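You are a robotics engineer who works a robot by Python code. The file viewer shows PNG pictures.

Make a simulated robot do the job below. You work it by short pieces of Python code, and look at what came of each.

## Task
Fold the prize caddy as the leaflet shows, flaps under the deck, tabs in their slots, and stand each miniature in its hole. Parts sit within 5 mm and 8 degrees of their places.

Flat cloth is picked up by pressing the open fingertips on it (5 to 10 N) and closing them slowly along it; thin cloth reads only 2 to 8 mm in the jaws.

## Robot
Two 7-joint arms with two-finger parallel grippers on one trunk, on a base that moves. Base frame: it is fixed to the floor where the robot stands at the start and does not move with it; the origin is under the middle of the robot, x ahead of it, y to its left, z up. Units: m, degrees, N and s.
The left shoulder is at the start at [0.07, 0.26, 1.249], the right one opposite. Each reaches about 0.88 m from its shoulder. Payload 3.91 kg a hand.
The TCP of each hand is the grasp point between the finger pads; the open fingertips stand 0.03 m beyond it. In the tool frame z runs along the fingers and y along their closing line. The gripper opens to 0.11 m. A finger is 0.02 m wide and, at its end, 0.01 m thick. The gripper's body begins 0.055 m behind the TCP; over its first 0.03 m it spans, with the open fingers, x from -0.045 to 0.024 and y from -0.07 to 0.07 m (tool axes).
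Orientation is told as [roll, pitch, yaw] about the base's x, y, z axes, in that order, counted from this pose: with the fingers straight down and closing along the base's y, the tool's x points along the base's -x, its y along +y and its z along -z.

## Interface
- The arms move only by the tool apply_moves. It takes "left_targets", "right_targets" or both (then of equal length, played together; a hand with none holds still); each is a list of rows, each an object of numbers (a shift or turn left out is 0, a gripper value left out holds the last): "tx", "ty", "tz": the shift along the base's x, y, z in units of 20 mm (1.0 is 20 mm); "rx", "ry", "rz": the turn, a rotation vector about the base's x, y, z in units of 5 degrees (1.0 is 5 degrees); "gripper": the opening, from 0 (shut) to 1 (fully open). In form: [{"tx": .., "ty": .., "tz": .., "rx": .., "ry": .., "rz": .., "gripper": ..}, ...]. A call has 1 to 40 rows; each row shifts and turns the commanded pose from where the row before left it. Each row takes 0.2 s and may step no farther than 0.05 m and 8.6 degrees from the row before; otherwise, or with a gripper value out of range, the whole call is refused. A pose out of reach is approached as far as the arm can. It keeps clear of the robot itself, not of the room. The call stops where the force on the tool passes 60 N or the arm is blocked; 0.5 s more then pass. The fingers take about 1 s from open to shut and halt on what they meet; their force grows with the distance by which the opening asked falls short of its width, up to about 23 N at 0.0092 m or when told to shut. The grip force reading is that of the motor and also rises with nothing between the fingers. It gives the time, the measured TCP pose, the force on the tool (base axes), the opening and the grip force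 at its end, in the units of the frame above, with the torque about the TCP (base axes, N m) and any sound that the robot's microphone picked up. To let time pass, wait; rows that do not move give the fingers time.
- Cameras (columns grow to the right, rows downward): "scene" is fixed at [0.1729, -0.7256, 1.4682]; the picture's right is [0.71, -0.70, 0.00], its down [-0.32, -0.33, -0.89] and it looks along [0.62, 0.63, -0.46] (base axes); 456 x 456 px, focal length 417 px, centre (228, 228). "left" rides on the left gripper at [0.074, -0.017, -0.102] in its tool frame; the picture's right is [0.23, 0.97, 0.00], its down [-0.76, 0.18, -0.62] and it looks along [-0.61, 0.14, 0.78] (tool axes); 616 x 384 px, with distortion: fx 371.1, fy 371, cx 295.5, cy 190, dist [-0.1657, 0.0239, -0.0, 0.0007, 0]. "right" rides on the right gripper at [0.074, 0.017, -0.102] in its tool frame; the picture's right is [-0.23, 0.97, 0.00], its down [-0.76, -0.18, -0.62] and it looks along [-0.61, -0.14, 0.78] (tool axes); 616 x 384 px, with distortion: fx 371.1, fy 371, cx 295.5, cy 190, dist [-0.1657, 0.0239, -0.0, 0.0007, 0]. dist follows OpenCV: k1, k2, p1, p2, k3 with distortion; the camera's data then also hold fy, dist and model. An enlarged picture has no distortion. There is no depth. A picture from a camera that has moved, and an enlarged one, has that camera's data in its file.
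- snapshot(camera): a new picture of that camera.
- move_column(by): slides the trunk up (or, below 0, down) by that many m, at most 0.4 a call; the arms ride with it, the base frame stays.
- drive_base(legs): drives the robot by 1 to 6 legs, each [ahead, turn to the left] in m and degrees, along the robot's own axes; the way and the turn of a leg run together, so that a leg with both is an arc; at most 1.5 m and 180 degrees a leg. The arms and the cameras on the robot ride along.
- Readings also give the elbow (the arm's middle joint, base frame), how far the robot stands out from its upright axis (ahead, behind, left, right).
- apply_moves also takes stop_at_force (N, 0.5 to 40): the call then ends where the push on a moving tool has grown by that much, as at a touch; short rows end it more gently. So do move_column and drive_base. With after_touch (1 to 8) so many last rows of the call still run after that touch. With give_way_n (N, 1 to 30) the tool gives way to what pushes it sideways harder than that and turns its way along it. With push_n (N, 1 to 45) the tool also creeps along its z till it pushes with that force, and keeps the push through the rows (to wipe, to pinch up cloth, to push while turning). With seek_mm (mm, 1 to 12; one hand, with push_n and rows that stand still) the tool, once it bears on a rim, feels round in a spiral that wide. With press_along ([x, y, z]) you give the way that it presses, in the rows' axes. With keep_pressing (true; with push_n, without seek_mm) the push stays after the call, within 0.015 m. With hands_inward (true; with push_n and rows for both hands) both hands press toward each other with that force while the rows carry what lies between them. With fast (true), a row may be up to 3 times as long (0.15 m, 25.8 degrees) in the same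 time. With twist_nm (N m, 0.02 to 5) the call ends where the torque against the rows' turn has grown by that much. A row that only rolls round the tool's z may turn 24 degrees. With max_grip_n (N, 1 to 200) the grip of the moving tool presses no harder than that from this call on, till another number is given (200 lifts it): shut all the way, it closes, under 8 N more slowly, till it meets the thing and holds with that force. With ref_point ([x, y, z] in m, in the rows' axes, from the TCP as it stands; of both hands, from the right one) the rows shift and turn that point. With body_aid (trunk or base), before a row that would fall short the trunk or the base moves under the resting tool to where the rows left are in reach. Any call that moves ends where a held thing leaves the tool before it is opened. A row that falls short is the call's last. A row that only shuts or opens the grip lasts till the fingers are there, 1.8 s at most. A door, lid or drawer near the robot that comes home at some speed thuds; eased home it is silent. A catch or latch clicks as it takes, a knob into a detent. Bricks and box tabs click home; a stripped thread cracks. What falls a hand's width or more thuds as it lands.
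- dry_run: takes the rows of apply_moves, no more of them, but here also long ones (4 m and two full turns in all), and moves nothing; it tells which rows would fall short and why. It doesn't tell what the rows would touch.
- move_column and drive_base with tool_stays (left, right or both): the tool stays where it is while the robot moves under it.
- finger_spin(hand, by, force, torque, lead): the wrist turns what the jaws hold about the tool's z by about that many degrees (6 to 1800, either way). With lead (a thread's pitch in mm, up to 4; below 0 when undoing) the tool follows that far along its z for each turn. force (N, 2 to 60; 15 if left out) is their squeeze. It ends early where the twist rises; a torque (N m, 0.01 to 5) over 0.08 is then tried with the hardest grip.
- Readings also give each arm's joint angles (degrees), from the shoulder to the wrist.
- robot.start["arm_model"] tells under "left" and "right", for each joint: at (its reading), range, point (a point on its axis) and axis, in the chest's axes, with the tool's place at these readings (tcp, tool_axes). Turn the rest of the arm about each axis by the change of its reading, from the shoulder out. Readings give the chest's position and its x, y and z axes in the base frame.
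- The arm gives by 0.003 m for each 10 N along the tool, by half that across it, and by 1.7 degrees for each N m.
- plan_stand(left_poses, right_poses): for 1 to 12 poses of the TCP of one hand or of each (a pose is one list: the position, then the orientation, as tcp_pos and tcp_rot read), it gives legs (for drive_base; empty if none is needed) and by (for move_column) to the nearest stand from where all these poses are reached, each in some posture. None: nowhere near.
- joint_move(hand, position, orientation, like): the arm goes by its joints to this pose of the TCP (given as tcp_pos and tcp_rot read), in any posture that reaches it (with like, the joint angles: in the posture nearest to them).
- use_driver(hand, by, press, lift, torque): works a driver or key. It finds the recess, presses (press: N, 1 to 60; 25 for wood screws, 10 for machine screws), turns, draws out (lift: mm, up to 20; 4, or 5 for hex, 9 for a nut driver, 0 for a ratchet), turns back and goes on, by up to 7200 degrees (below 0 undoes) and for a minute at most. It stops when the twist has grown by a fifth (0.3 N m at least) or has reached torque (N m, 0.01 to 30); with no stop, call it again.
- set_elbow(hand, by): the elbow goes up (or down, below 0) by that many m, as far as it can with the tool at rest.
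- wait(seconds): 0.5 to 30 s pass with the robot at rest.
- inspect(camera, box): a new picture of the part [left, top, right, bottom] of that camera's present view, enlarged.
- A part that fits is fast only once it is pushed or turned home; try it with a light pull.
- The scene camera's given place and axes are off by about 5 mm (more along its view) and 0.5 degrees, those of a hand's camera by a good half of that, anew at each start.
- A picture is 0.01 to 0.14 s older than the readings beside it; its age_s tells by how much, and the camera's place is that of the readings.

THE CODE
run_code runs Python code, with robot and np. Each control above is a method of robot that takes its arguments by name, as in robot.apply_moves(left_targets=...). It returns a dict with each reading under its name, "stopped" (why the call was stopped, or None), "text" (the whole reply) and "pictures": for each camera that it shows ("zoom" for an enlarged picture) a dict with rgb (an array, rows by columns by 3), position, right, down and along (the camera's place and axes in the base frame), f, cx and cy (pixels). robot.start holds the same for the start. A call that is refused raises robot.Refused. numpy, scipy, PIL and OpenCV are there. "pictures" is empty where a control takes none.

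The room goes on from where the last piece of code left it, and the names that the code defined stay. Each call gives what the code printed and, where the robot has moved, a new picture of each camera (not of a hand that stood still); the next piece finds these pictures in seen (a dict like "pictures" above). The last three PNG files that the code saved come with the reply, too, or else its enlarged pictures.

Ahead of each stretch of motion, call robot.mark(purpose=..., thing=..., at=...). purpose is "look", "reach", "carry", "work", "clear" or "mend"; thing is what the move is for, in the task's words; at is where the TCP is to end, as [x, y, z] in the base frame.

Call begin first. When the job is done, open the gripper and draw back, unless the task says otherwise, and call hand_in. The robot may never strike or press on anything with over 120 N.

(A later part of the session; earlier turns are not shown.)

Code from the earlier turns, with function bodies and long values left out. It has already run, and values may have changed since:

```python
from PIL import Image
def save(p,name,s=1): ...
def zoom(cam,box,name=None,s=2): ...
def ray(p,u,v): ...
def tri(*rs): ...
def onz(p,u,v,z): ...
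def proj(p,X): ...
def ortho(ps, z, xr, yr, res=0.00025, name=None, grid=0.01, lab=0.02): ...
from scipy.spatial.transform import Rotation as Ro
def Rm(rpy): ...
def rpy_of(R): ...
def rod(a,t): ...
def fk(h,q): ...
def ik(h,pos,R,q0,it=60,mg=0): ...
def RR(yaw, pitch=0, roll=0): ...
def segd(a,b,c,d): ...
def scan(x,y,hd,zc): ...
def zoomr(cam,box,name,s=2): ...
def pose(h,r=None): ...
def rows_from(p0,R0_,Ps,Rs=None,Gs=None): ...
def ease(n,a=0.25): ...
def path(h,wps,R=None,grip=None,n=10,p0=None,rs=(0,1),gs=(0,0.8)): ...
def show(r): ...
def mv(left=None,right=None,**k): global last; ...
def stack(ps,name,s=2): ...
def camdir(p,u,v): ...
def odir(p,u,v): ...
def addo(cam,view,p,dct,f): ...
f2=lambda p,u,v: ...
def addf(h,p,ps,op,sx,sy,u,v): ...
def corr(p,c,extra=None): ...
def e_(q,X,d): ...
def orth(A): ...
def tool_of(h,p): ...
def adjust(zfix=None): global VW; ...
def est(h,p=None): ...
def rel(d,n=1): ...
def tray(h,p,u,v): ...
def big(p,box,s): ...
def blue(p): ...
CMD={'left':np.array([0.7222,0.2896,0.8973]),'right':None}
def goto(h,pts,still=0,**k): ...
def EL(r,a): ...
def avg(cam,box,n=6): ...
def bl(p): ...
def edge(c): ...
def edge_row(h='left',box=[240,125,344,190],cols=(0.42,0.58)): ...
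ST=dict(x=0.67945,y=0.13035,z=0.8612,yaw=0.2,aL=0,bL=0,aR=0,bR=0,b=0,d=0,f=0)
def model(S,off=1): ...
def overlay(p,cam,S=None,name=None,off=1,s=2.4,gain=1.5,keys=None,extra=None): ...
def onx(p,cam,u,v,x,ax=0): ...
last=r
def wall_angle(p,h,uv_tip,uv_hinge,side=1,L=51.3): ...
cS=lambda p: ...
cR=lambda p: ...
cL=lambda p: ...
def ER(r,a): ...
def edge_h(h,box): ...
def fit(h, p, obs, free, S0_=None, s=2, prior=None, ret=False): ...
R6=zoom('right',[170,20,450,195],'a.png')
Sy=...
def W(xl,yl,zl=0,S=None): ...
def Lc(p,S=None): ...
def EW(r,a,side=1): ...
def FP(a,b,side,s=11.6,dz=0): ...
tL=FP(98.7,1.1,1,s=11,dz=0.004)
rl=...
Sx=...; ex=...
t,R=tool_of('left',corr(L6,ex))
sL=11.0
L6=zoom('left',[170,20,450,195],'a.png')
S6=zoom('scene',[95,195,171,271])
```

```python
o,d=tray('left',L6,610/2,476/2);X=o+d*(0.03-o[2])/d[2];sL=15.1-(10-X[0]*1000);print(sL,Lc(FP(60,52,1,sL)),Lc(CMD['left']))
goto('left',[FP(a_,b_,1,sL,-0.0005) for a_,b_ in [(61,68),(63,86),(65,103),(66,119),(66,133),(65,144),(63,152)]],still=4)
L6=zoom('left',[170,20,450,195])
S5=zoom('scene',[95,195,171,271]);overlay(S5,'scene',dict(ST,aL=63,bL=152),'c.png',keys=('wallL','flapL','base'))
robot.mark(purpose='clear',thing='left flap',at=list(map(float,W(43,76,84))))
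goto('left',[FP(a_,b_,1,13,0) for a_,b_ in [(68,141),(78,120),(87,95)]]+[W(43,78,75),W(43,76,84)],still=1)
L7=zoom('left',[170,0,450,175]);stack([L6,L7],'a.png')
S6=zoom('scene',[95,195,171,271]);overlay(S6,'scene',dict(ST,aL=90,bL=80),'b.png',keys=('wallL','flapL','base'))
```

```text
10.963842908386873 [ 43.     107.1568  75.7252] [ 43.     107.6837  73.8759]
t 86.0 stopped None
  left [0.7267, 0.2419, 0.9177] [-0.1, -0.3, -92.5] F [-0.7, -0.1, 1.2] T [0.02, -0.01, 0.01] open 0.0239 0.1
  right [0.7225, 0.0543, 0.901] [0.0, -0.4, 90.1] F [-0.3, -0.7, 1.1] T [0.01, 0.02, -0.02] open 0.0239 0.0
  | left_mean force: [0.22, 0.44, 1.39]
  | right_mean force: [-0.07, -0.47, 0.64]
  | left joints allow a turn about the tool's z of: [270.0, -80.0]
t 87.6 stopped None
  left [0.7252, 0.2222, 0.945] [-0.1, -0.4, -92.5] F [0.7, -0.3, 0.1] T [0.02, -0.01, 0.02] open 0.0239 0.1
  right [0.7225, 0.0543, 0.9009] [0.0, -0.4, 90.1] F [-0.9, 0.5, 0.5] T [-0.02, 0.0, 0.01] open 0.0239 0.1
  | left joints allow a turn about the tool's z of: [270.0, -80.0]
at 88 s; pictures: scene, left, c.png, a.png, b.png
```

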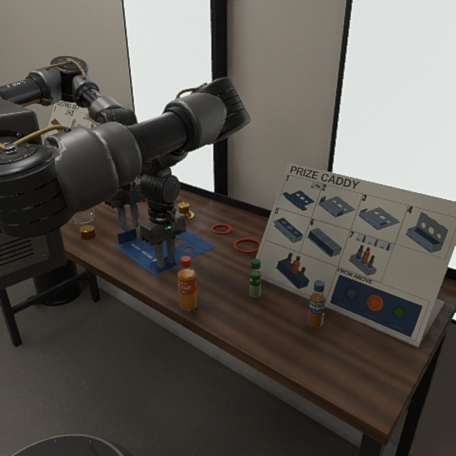

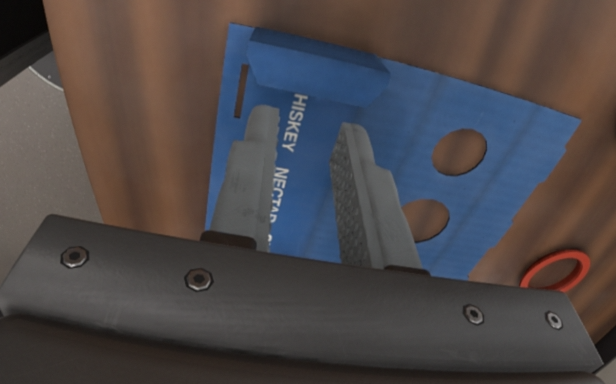

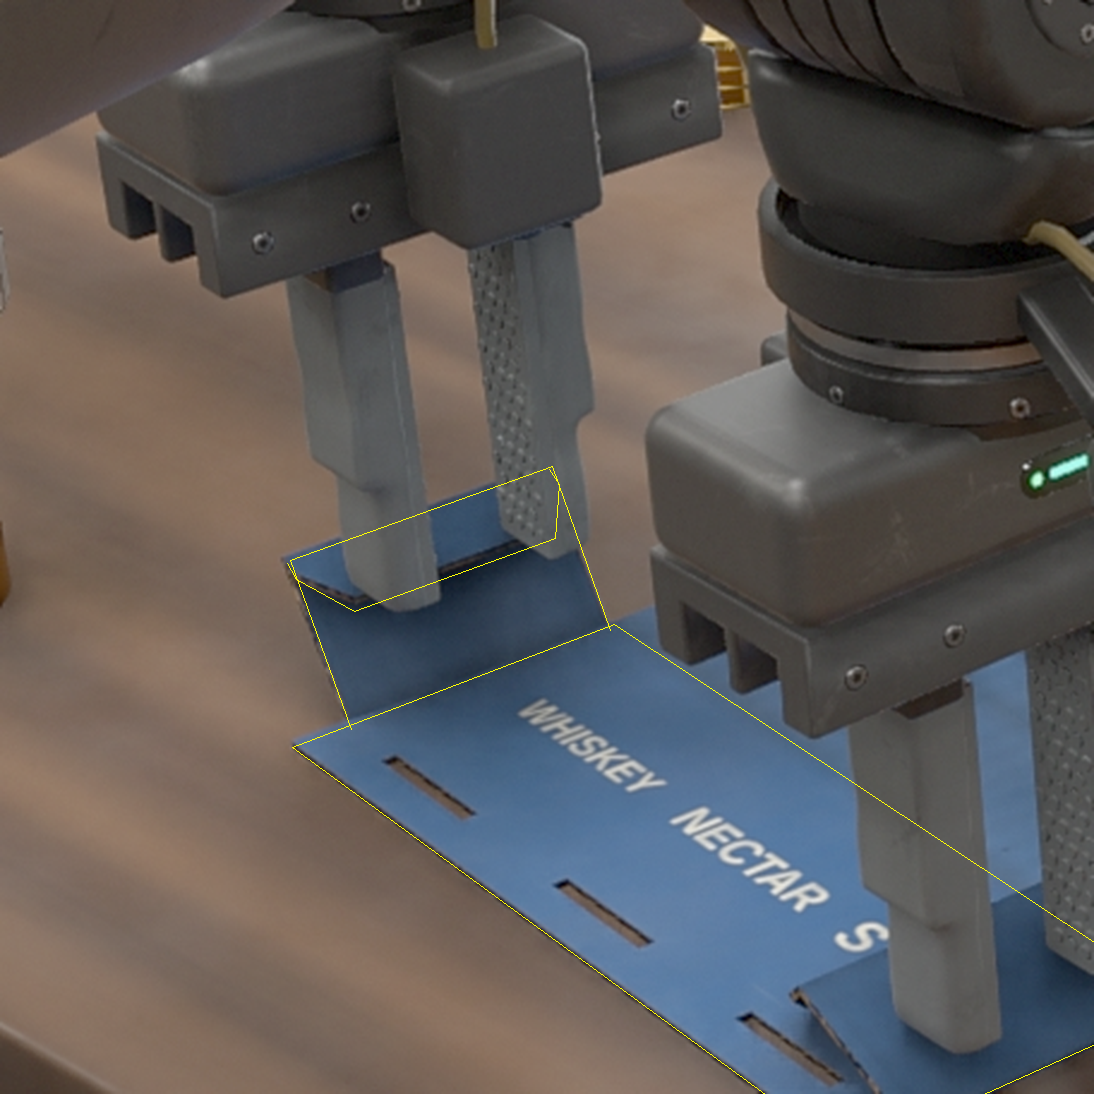

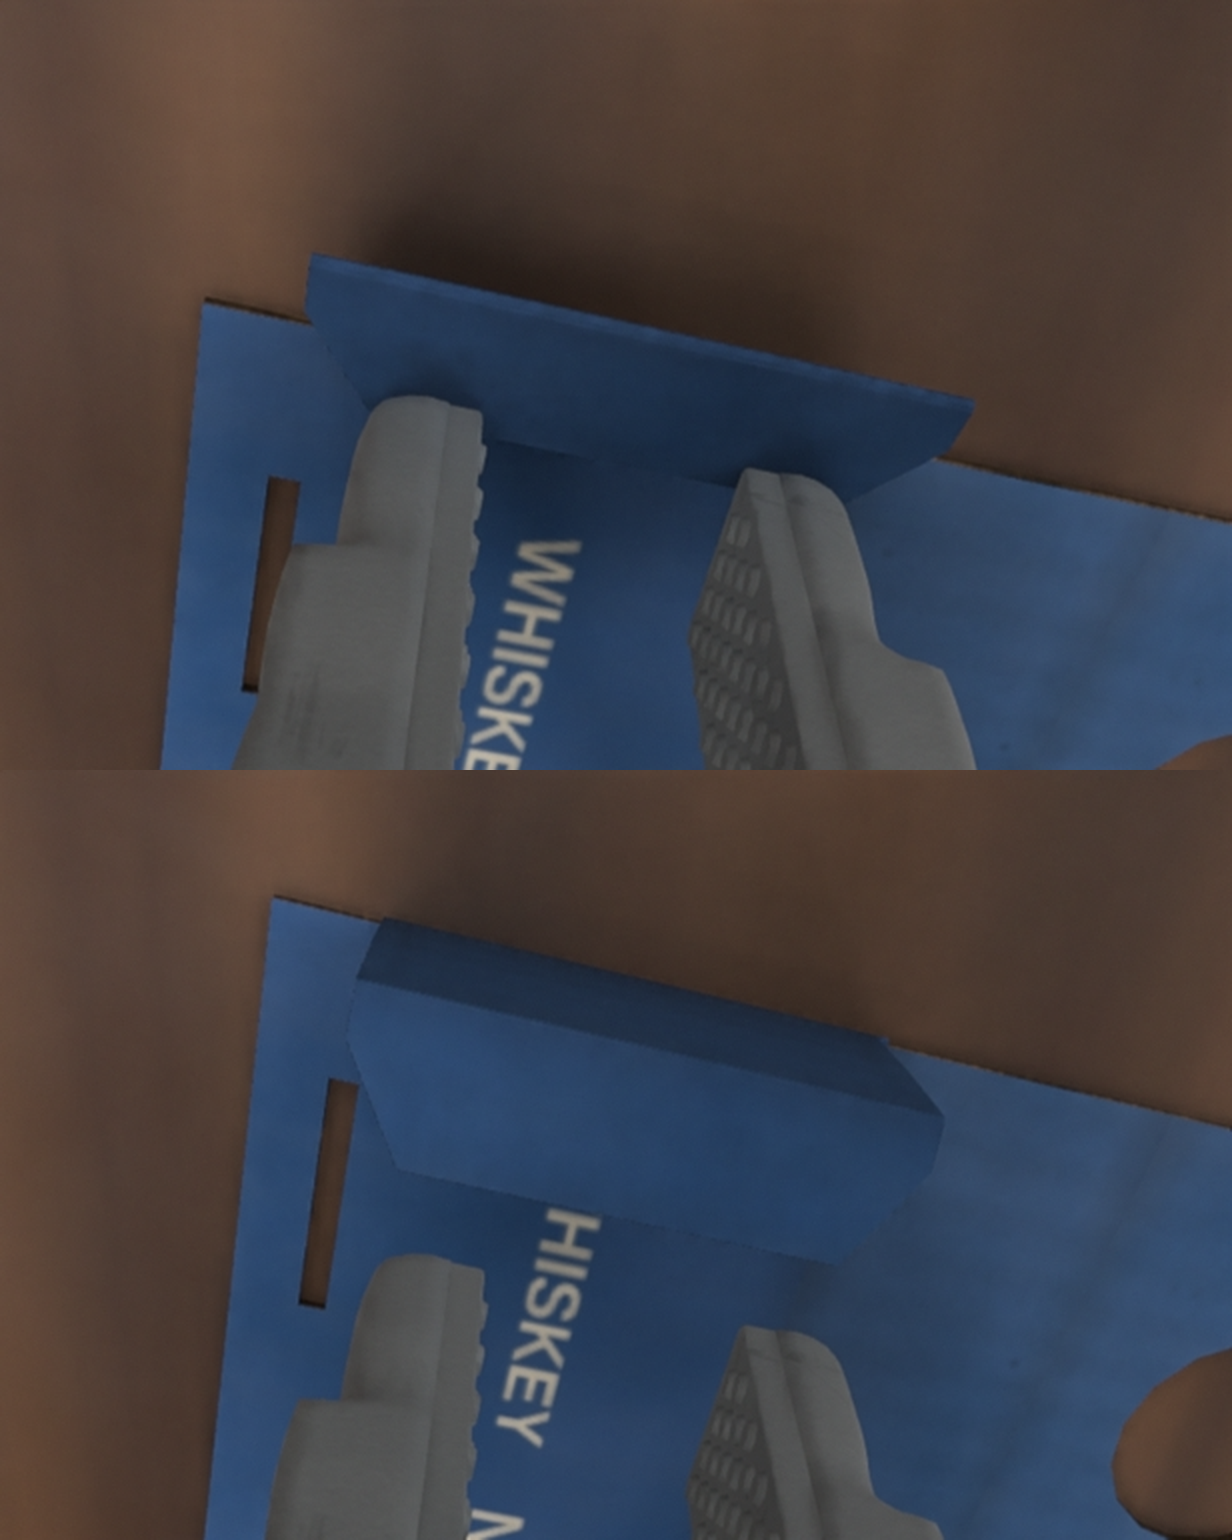

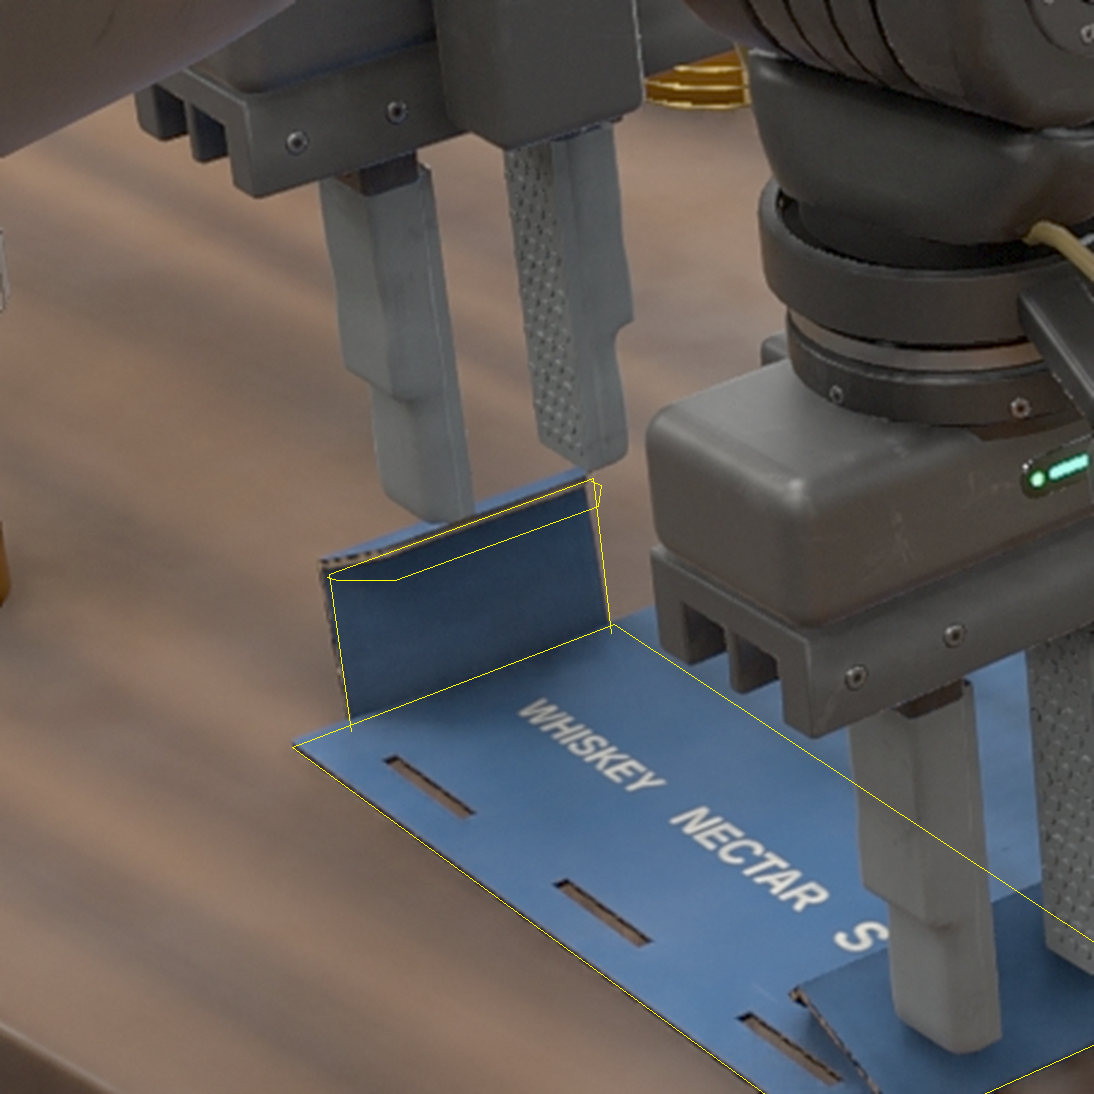

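```python
Sy,ex=fit('scene',S6,[('base',1,1,292,743),('slot2',2,1,397,756),('slot1',2,1,567,878),('slot0',2,1,752,1012)],['x','y','yaw'],s=2.4)
Sx,ex=fit('left',L7,[('base',1,1,273,899-770),('slot2',1,1,329,1078-770),('slot2',0,1,299,1304-770),('slot2',3,1,325,1309-770),('flapL',2,-1,398,1168-770),('flapL',3,-1,838,1265-770),('wallL',1,-1,357,978-770),('wallL',2,-1,944,1117-770)],['x','y','yaw','aL','bL'],dict(Sy,aL=88,bL=70))
S7=avg('scene',[95,195,171,271],4)
ims=[]
for al,be in ((Sx['aL'],Sx['bL']),(87,66)):
    im=overlay(S7,'scene',dict(Sy,aL=al,bL=be),None,keys=('wallL','flapL'),s=6);ims.append(im[1100:1900,650:1650])
Image.fromarray(np.vstack(ims)).save('a.png')
```

```text
{'x': 0.6794, 'y': 0.1466, 'yaw': -2.3274} res [-0.  -0.7 -0.5 -0.3  0.7  1.1 -0.1 -0.2] camoff [-0. -0. -0.]
{'x': 0.6796, 'y': 0.1468, 'yaw': -2.6315, 'aL': 84.8565, 'bL': 75.2906} res [ 0.1 -0.   0.3 -0.3 -0.7 -0.  -0.1  0.4 -1.  -2.   0.3 -2.1 -1.6  2.
  2.6  2.3] camoff [-0.   0.7 -0.9]
  tcp by card [0.7255 0.2214 0.9458]
at 88 s; pictures: a.png
```

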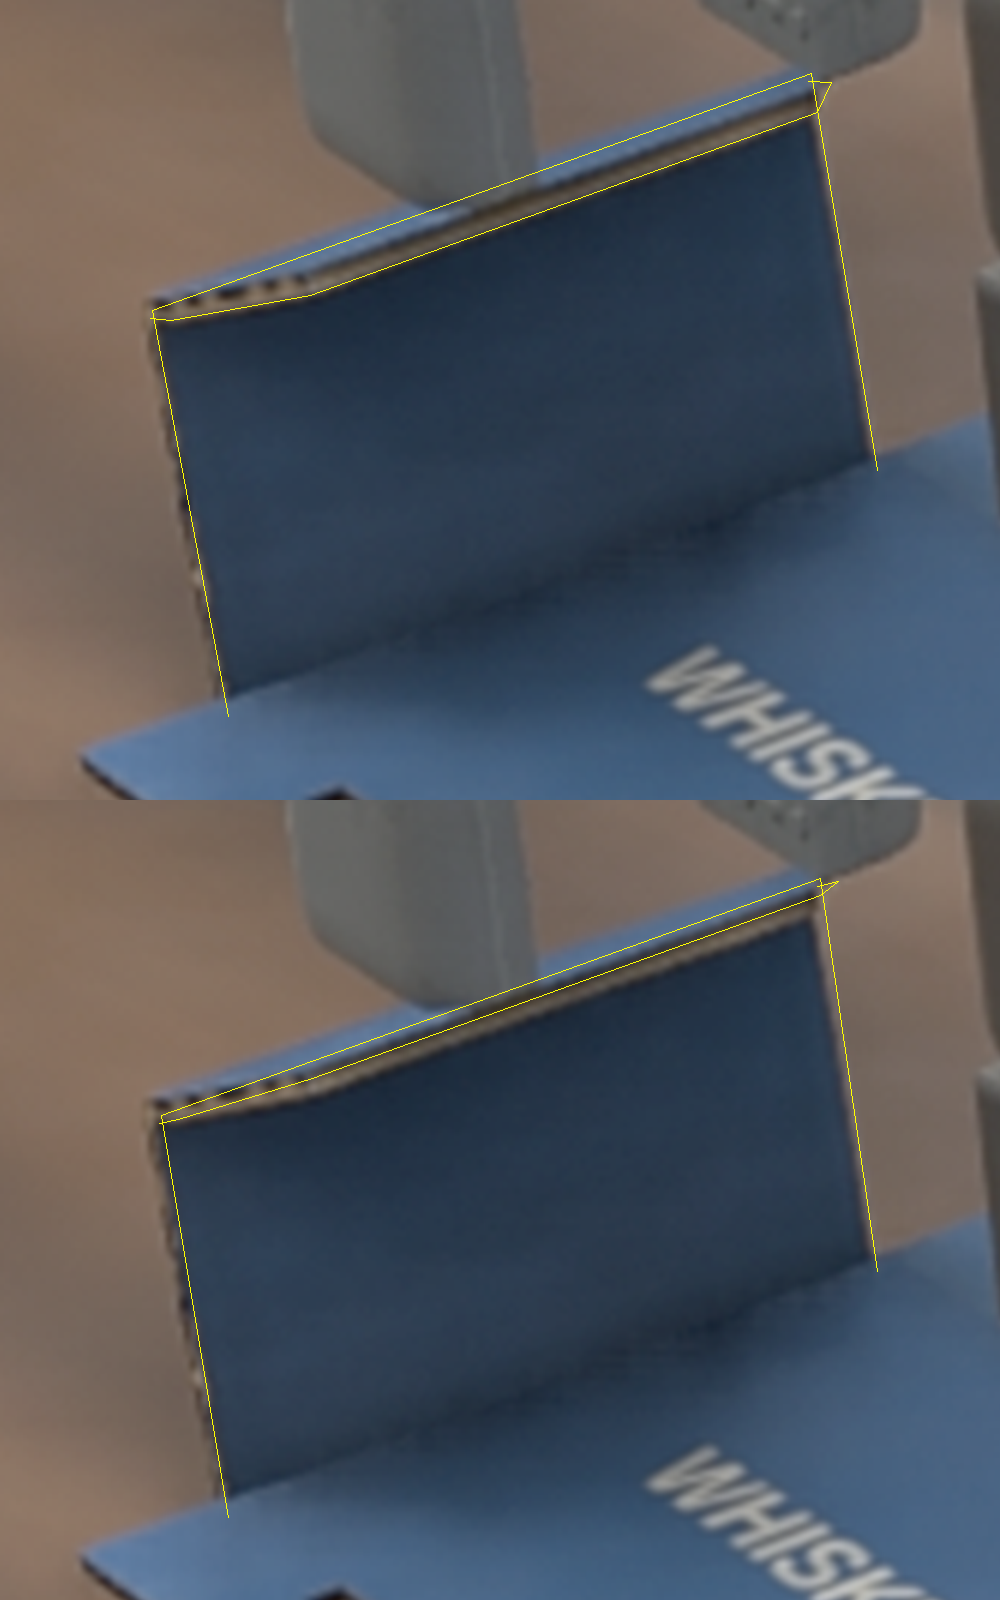

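```python
ST.update(x=0.6794,y=0.1466,yaw=-2.4,aL=85,bL=75)
print(Lc(CMD['right']),Lc(EW(24,156,-1)))
robot.mark(purpose='clear',thing='right end wall',at=list(map(float,EW(21,66,-1))))
goto('right',[EW(r_,a_,-1)+[0.003,0,0] for r_,a_ in [(21.5,146),(20.8,133),(20,118),(19.3,102),(19,86),(21,66)]],still=1)
S6=zoom('scene',[135,205,211,281]);overlay(S6,'scene',dict(ST,aR=88,bR=79),'b.png',keys=('wallR','flapR','base'),off=-1)
R6=zoom('right',[170,90,450,265],'a.png')
```

```text
[ 46.1615 -91.247   40.7   ] [ 43.     -88.1316  40.6752]
t 89.2 stopped None
  left [0.7253, 0.2222, 0.9447] [-0.1, -0.4, -92.5] F [-0.2, 0.2, 0.0] T [-0.02, 0.0, 0.0] open 0.0239 0.0
  right [0.7202, 0.0246, 0.9095] [0.0, -0.4, 90.1] F [-0.4, 0.4, 0.0] T [-0.03, -0.03, -0.01] open 0.0239 0.1
  | right joints allow a turn about the tool's z of: [70.0, -280.0]
at 89 s; pictures: scene, right, b.png, a.png
```

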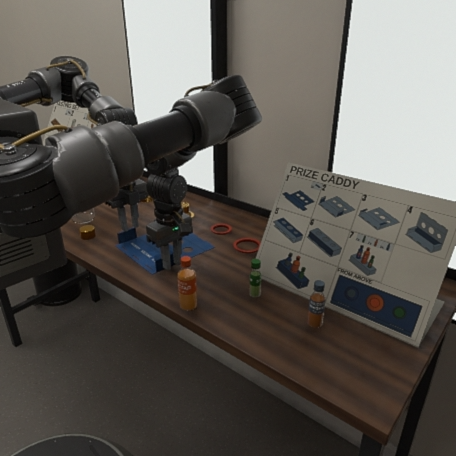

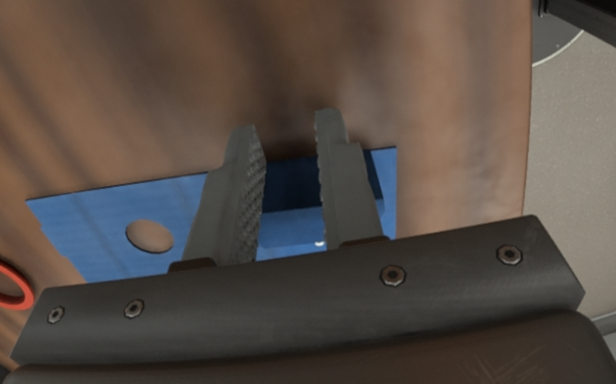

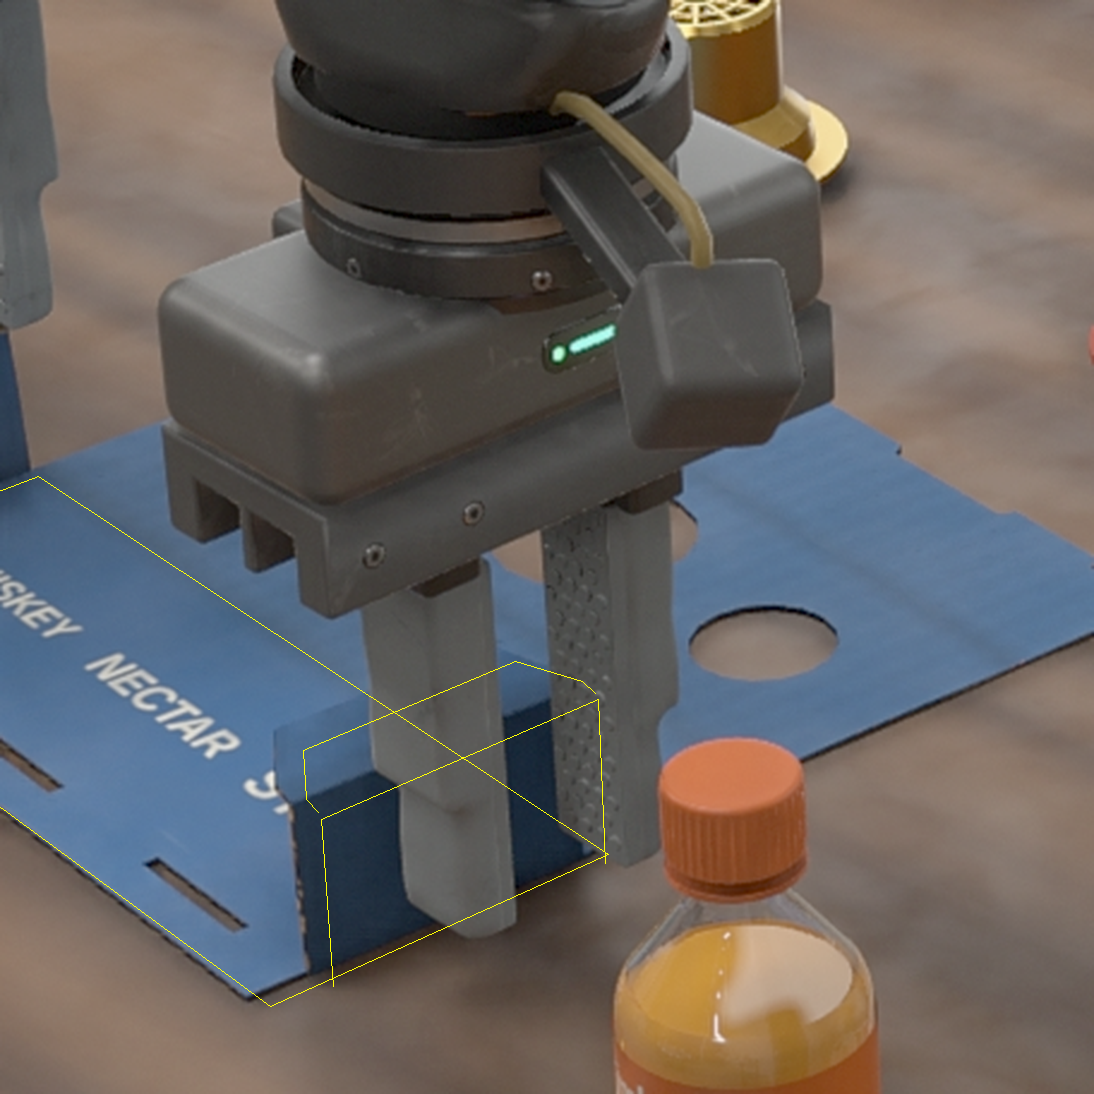

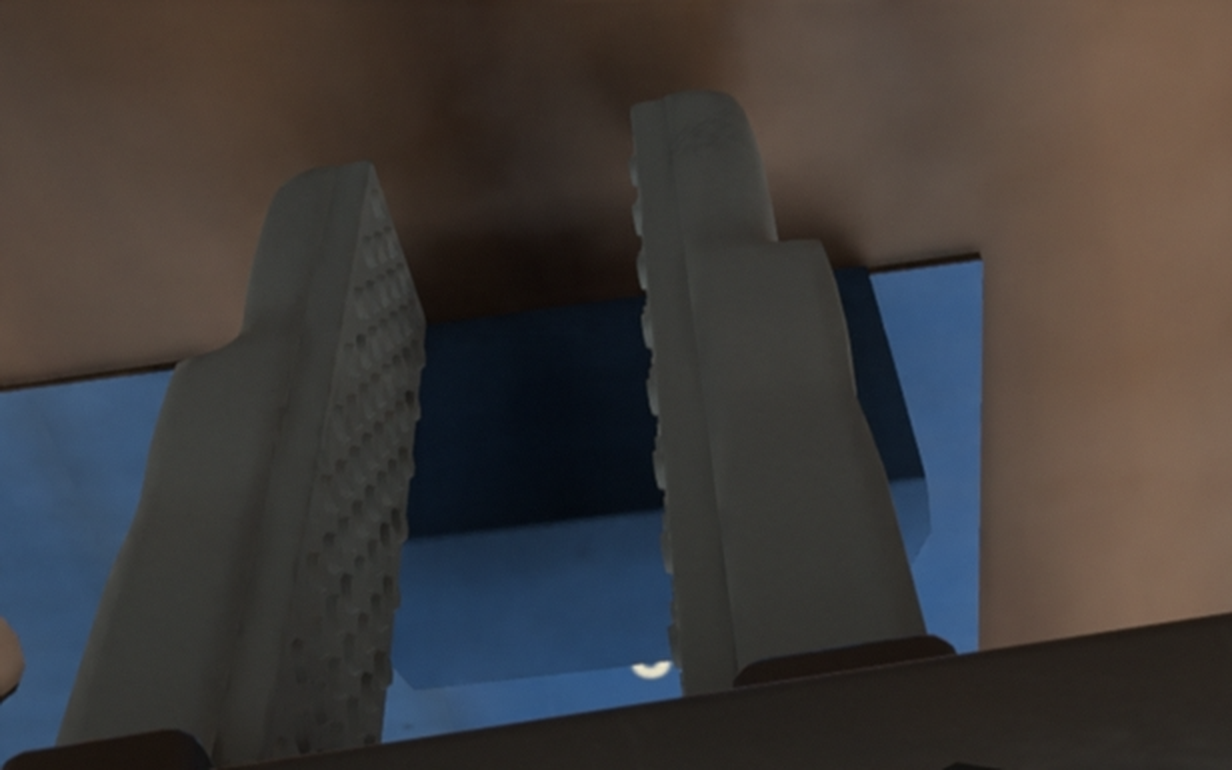

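```python
S7=avg('scene',[105,195,225,315],4)
Sy,ex=fit('scene',S6,[('base',0,1,247,996),('slot0',2,1,158,858),('slot0',3,1,246,926),('wallR',1,-1,296,802),('flapR',2,-1,276,731)],['x','y','yaw','aR','bR'],dict(ST,aR=89),s=2.4)
Sx,ex=fit('right',R6,[('base',0,1,981,260),('wallR',1,-1,924,477),('flapR',3,-1,415,690),('flapR',1,-1,931,530),('wallR',0,-1,868,266)],['x','y','yaw','aR','bR'],Sy)
overlay(S7,'scene',Sy,'b.png')
```

```text
{'x': 0.6794, 'y': 0.1525, 'yaw': -2.8304, 'aR': 90.6525, 'bR': 71.2758} res [ 0.7 -1.1 -2.3 -1.3  3.4 -0.2 -2.9  2.4  1.   0.2] camoff [0. 0. 0.]
{'x': 0.6785, 'y': 0.1508, 'yaw': -2.642, 'aR': 91.5215, 'bR': 74.6678} res [-0.1  0.7  2.4  1.9 -0.2  0.2  0.4 -2.2 -2.9 -0.5] camoff [ 0.   0.1 -0.2]
  tcp by card [0.7204 0.0255 0.9077]
at 89 s; pictures: b.png
```

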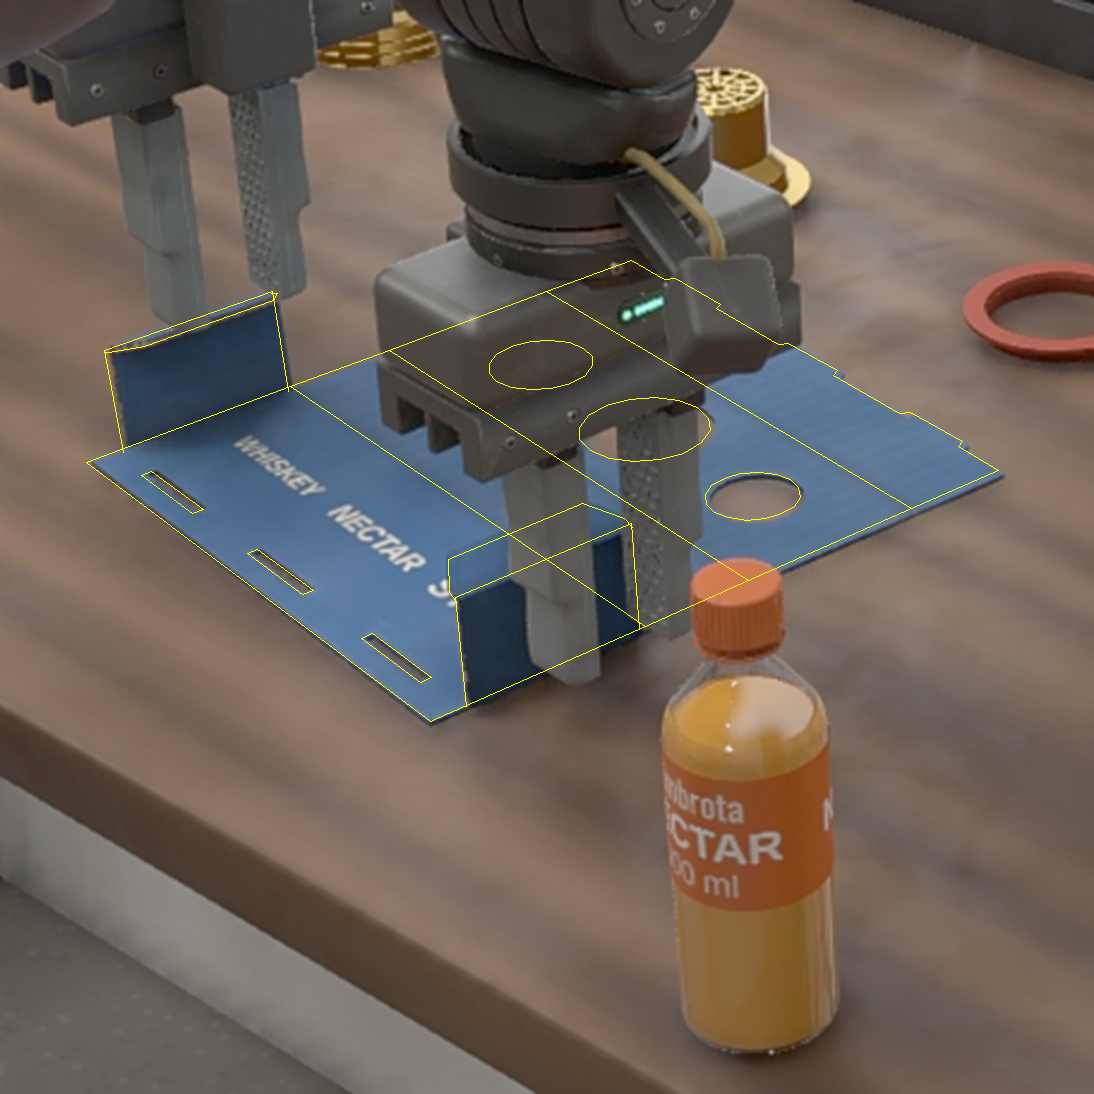

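```python
ST.update(x=0.6795,y=0.1515,yaw=-2.65,aR=91,bR=74)
Rh=RR(92,-16)
cH=W(14,-16,1)
# rear finger's inner lower edge in tool frame
yT=Rh[:,1];sg=np.sign(yT[0]);tH=cH-Rh@np.array([0,sg*0.055,0.03]);print(tH,'front tip',tH+Rh@np.array([0,-sg*0.055,0.03]))
RL=RR(-180+ST['yaw']);YL=27.5
def BP(r,a): return W(74.7+10+r*np.cos(np.radians(a)),YL,29.1+r*np.sin(np.radians(a)))
tF=BP(137.3+5,0)+[0,0,0.004];print(tF)
pR=np.array([0.7203,0.025,0.9085]);pL=np.array([0.7253,0.222,0.9452])
rr=path('right',[[0.71,0.027,0.945],[0.665,0.085,0.95],tH+[0.002,-0.005,0.03],tH+[0,0,0.008]],Rh,0.11,n=13,p0=pR,rs=(0.15,0.9),gs=(0.15,1))
rl=path('left',[[0.82,0.2,0.945],tF+[-0.005,0,0.02],tF],RL,0.11,n=13,p0=pL,rs=(0,1),gs=(0.15,1))
print(max(np.linalg.norm([r_.get(k,0) for k in ('rx','ry','rz')]) for r_ in rl)*5)
rl=path('left',[[0.82,0.2,0.945],tF+[-0.005,0,0.02],tF],RL,0.11,n=14,p0=pL,rs=(0,1),gs=(0.15,1))
rr=path('right',[[0.71,0.027,0.945],[0.665,0.085,0.95],tH+[0.002,-0.005,0.03],tH+[0,0,0.008]],Rh,0.11,n=14,p0=pR,rs=(0.15,0.9),gs=(0.15,1))
arc=[BP(136,a_) for a_ in (0,10,20,30,45)]+[BP(128,60),BP(112,75),BP(92,90),W(74.7+10-33,YL,30+38+37)]
rl2=rl+rows_from(tF,None,arc)
print(robot.dry_run(left_targets=rl2,right_targets=rr+[{}]*len(arc))['text'])
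```

```text
[0.6316 0.133  0.8757] front tip [0.5871 0.131  0.8317]
[0.9075 0.1685 0.8941]
8.44956798748639
every row is in reach
at 89 s; pictures: scene
```

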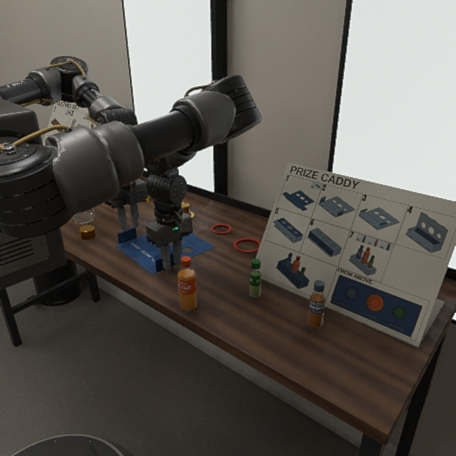

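```python
def play(p,R,rows):
    out=[]
    for r_ in rows:
        p=p+0.02*np.array([r_.get(k,0) for k in ('tx','ty','tz')]);R=Ro.from_rotvec(5*np.array([r_.get(k,0) for k in ('rx','ry','rz')]),degrees=True).as_matrix()@R;out.append((p,R))
    return out
rr=path('right',[[0.712,0.024,0.943],[0.665,0.08,0.953],tH+[0.0,-0.004,0.04],tH+[0,0,0.008]],Rh,0.11,n=14,p0=pR,rs=(0.15,0.8),gs=(0.15,1))
ok=True
for p,R in play(pR,pose('right')[1],rr):
    f=p+R@np.array([-0.01,-sg*0.055,0.03]);b_=p+R@np.array([-0.01,sg*0.055,0.03]);print(np.round(f,3),np.round(Lc(b_)))
    if f[2]<0.866 and f[0]>0.590: ok=False
if ok:
    robot.mark(purpose='reach',thing='far edge of the long panel; floor to hold',at=list(map(float,tF)))
    mv(rl,rr);est('left');est('right');print(last['left_joint angles'],last['right_joint angles'])
    R6=zoom('right',[100,60,560,348],'a.png')
    L6=zoom('left',[100,60,560,348],'c.png')
    S6=zoom('scene',[95,170,245,320]);overlay(S6,'scene',ST,'b.png',keys=('base','front'))
```

```text
[0.665 0.035 0.885] [ 100. -112.   24.]
[0.663 0.034 0.898] [  98. -113.   37.]
[0.658 0.034 0.912] [  94. -113.   51.]
[0.651 0.038 0.915] [  87. -109.   58.]
[0.64  0.052 0.916] [ 75. -95.  63.]
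[0.628 0.069 0.916] [ 61. -78.  67.]
[0.617 0.086 0.915] [ 49. -61.  71.]
[0.607 0.101 0.911] [ 38. -46.  70.]
[0.597 0.116 0.9  ] [ 26. -31.  64.]
[0.59  0.13  0.886] [ 17. -18.  53.]
[0.587 0.137 0.871] [ 13. -10.  41.]
[0.587 0.14  0.857] [13. -7. 27.]
[0.587 0.141 0.846] [13. -6. 15.]
[0.587 0.141 0.84 ] [13. -6.  9.]
t 92.5 stopped None
  left [0.9086, 0.1682, 0.8926] [-0.2, 0.0, 177.6] F [0.3, -0.8, 0.4] T [-0.02, 0.02, 0.0] open 0.11 0.1
  right [0.6321, 0.1334, 0.8839] [-15.9, 0.7, 91.9] F [-0.8, -0.7, -0.3] T [0.02, 0.03, 0.03] open 0.11 0.1
  | left joints allow a turn about the tool's z of: [160.0, -220.0]
  | right joints allow a turn about the tool's z of: [40.0, -300.0]
left read [0.9086, 0.1682, 0.8926] fk [0.909  0.169  0.8949] cam [0.9086 0.1705 0.8945] [ -0.0902   0.058  177.5237]
right read [0.6321, 0.1334, 0.8839] fk [0.6326 0.1343 0.8844] cam [0.6317 0.1347 0.8839] [-15.8464   0.731   91.8726]
[94.0, -2.1, -127.2, 58.9, -58.8, 21.8, -26.2] [96.6, -22.5, -120.9, 113.3, -67.9, -18.4, 132.2]
at 92 s; pictures: scene, right, left, a.png, c.png, b.png
```

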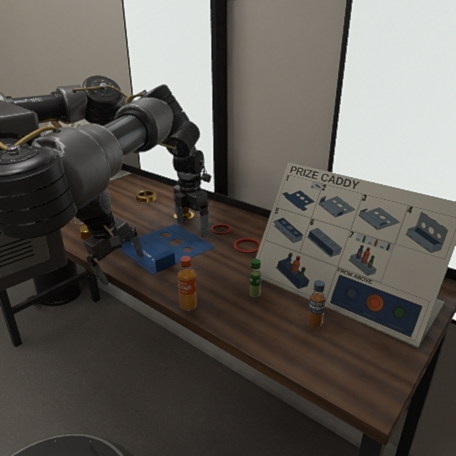

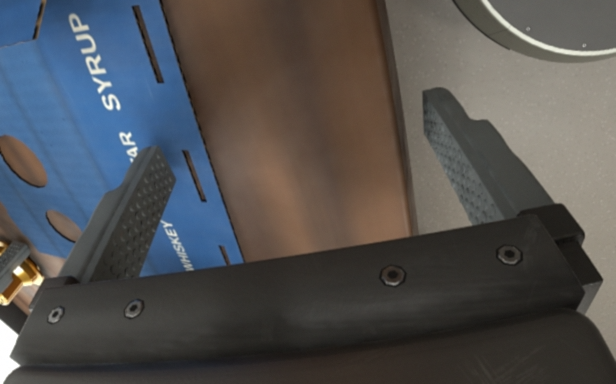

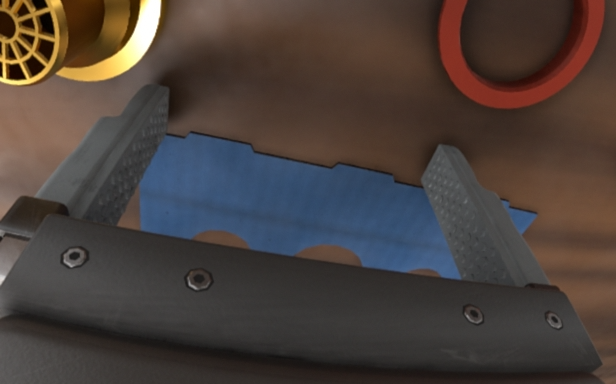

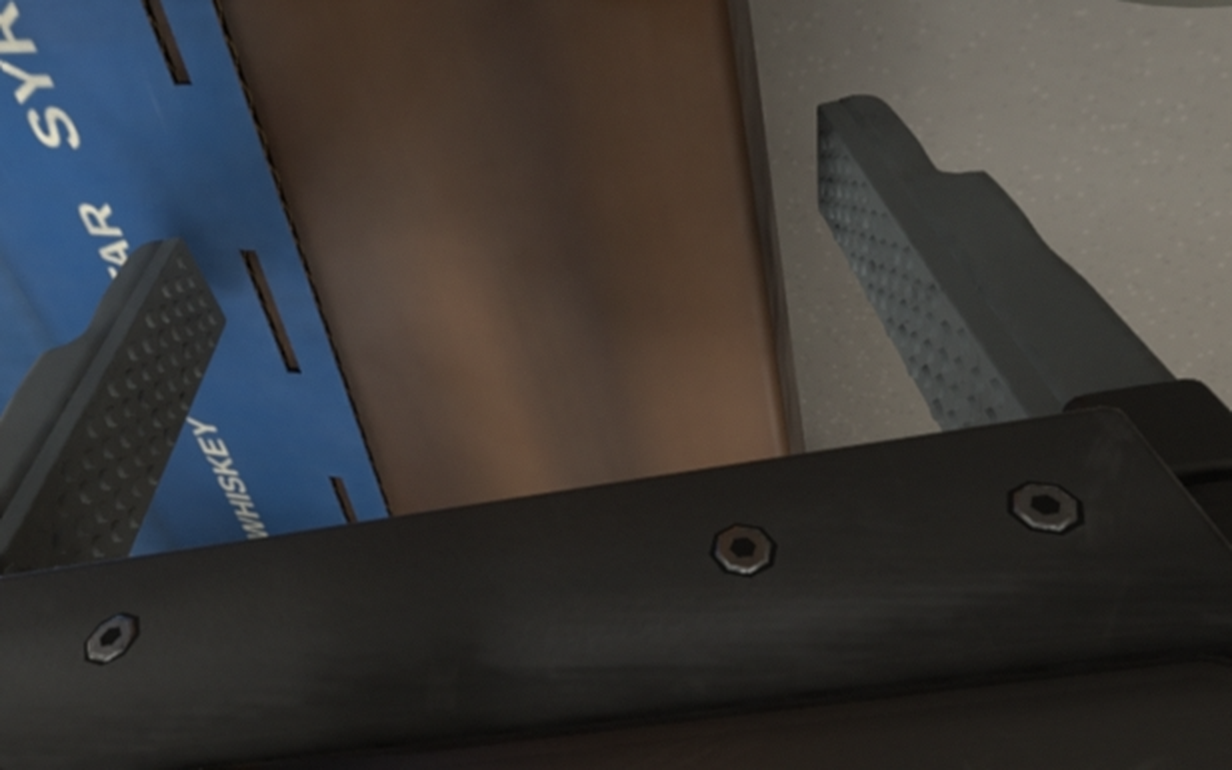

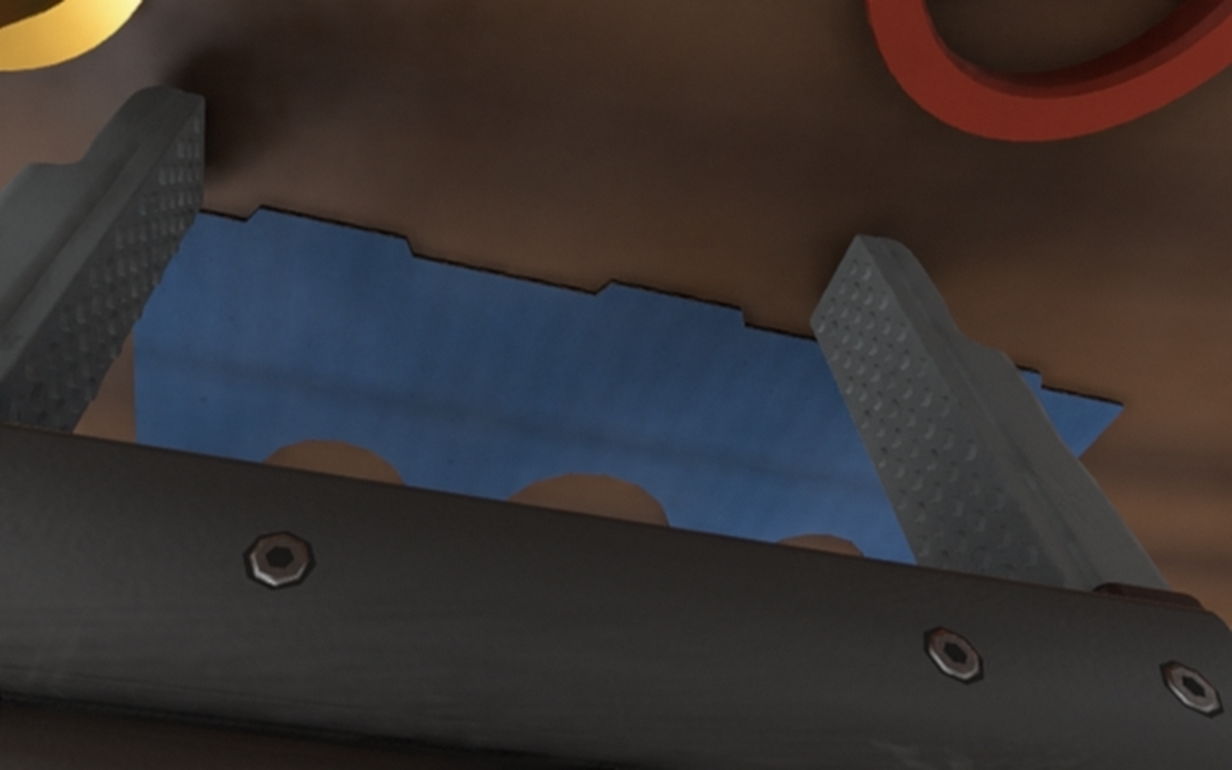

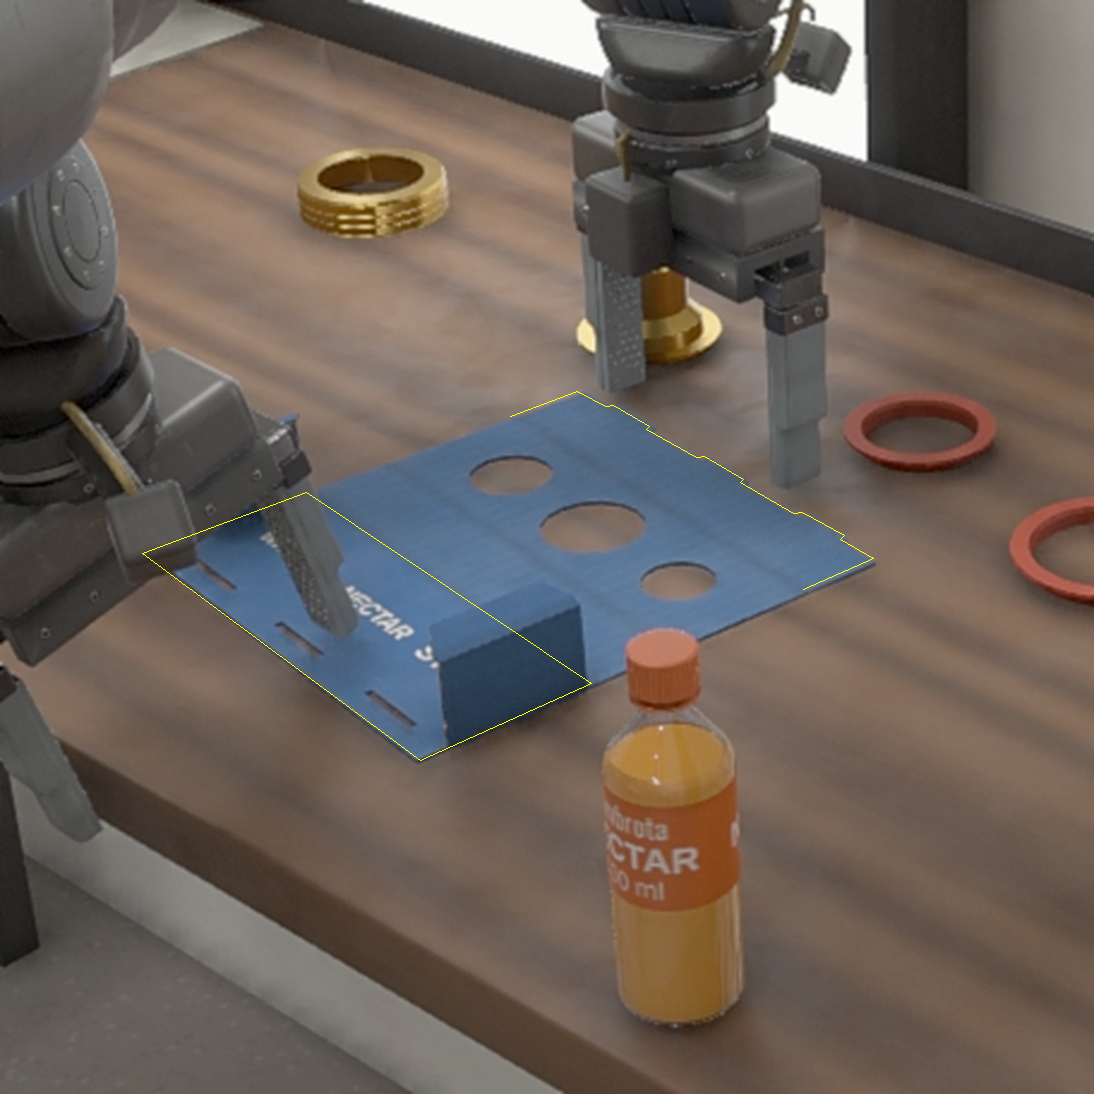

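```python
for uv in ((772,200),(803,450)): print([onz(cR(R6),uv[0]/2,uv[1]/2,zz) for zz in (0.858,0.83)])
# front polygon indices: 0,1 right side; tabs 2-5 (right), 6-9 (mid), 10-13 (left); 14,15 left side
Sx,ex=fit('left',L6,[('front',1,1,1123,407),('front',2,1,1042,391),('front',6,1,745,326),('front',9,1,596,295),('front',10,1,413,256),('front',13,1,246,222),('front',12,1,260,209),('front',11,1,407,240),('front',8,1,611,284),('front',7,1,743,311)],['x','y','yaw'])
t,R=tool_of('left',corr(L6,ex));print(Lc(t,Sx),rpy_of(R))
for sy in (-1,1): print(Lc(t+R@np.array([-0.01,sy*0.06,0.03]),Sx))
Sr,exr=fit('right',R6,[('slot0',1,1,191,85),('slot0',2,1,175,85),('slot1',0,1,256,250),('slot1',3,1,241,250),('slot1',1,1,301,374),('slot1',2,1,287,373),('slot2',0,1,342,478)],['x','y','yaw'])
t,R=tool_of('right',corr(R6,exr));print(Lc(t+R@np.array([0,sg*0.055,0.03]),Sr),t+R@np.array([-0.01,-sg*0.055,0.03]))
```

```text
[array([0.5928, 0.1298, 0.858 ]), array([0.5942, 0.1464, 0.83  ])]
[array([0.5874, 0.1846, 0.858 ]), array([0.5876, 0.2139, 0.83  ])]
{'x': 0.6806, 'y': 0.1542, 'yaw': -3.6907} res [ 2.   0.4 -2.2 -1.7 -0.6  0.8  0.8  0.5  0.5  0.7  1.3 -0.5 -1.7 -0.9
  0.3  0.1 -0.3 -0.3 -0.1  1. ] camoff [-0.  0. -0.]
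  tcp by card [0.9086 0.1705 0.8945]
[226.5513  30.9462  33.5235] [ -0.0875   0.0577 177.5237]
[215.3111  90.7672   3.6052]
[217.8545 -29.2057   3.4218]
{'x': 0.6787, 'y': 0.152, 'yaw': -3.4476} res [ 1.8 -0.2 -0.7  0.1 -0.6  0.1 -2.2 -0.7  1.6  0.7  0.5  0.2 -0.3  0. ] camoff [-0.1  0.1 -0.1]
  tcp by card [0.6317 0.1347 0.8841]
[ 14.9872 -14.5272   9.2368] [0.5867 0.1427 0.8401]
at 92 s; pictures: none, as the robot has not moved
```

```python
ST.update(x=0.6795,y=0.153,yaw=-3.6)
robot.mark(purpose='work',thing='hold the caddy floor down',at=[0.630,0.131,0.876])
YL=29.0
CMD['left']=W(226.55,30.95,33.5)
tgt=BP(137.3+2.5,0)+[0,0,0.0005]
rl=rows_from(CMD['left'],np.eye(3),[(CMD['left']+tgt)/2,tgt],[rod(np.array([0,0,1.]),np.radians(a_)) for a_ in (-0.6,-1.2)]);CMD['left']=tgt
mv(rl,rel([-0.0015,-0.003,-0.0065],2))
mv(right=[{}]*5,push_n=16,press_along=[0,0,-1],keep_pressing=True)
L6=zoom('left',[100,60,560,348],'c.png');R6=zoom('right',[100,60,560,348],'a.png')
```

```text
t 93.3 stopped None
  left [0.906, 0.1653, 0.8913] [-0.1, 0.0, 176.2] F [-0.6, 0.2, 0.5] T [-0.03, 0.0, -0.02] open 0.11 0.0
  right [0.6311, 0.1311, 0.8793] [-15.9, 0.7, 91.9] F [-1.0, -0.4, 0.5] T [0.0, -0.01, -0.02] open 0.11 0.0
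  | left joints allow a turn about the tool's z of: [160.0, -220.0]
  | right joints allow a turn about the tool's z of: [40.0, -300.0]
t 94.5 stopped None
  left [0.9042, 0.1662, 0.891] [-0.1, 0.1, 176.2] F [-0.3, 0.1, -0.8] T [0.01, 0.04, 0.0] open 0.11 0.1
  right [0.6303, 0.1314, 0.8737] [-17.6, 0.8, 91.8] F [-1.2, 0.6, 15.6] T [-0.02, -0.87, -0.01] open 0.11 0.1
  | left_mean force: [-0.11, 0.06, -0.13]
  | right_mean force: [-1.38, -0.25, 10.08]
  | right_still pressing with: 16
  | right joints allow a turn about the tool's z of: [40.0, -300.0]
at 94 s; pictures: scene, right, left, c.png, a.png
```

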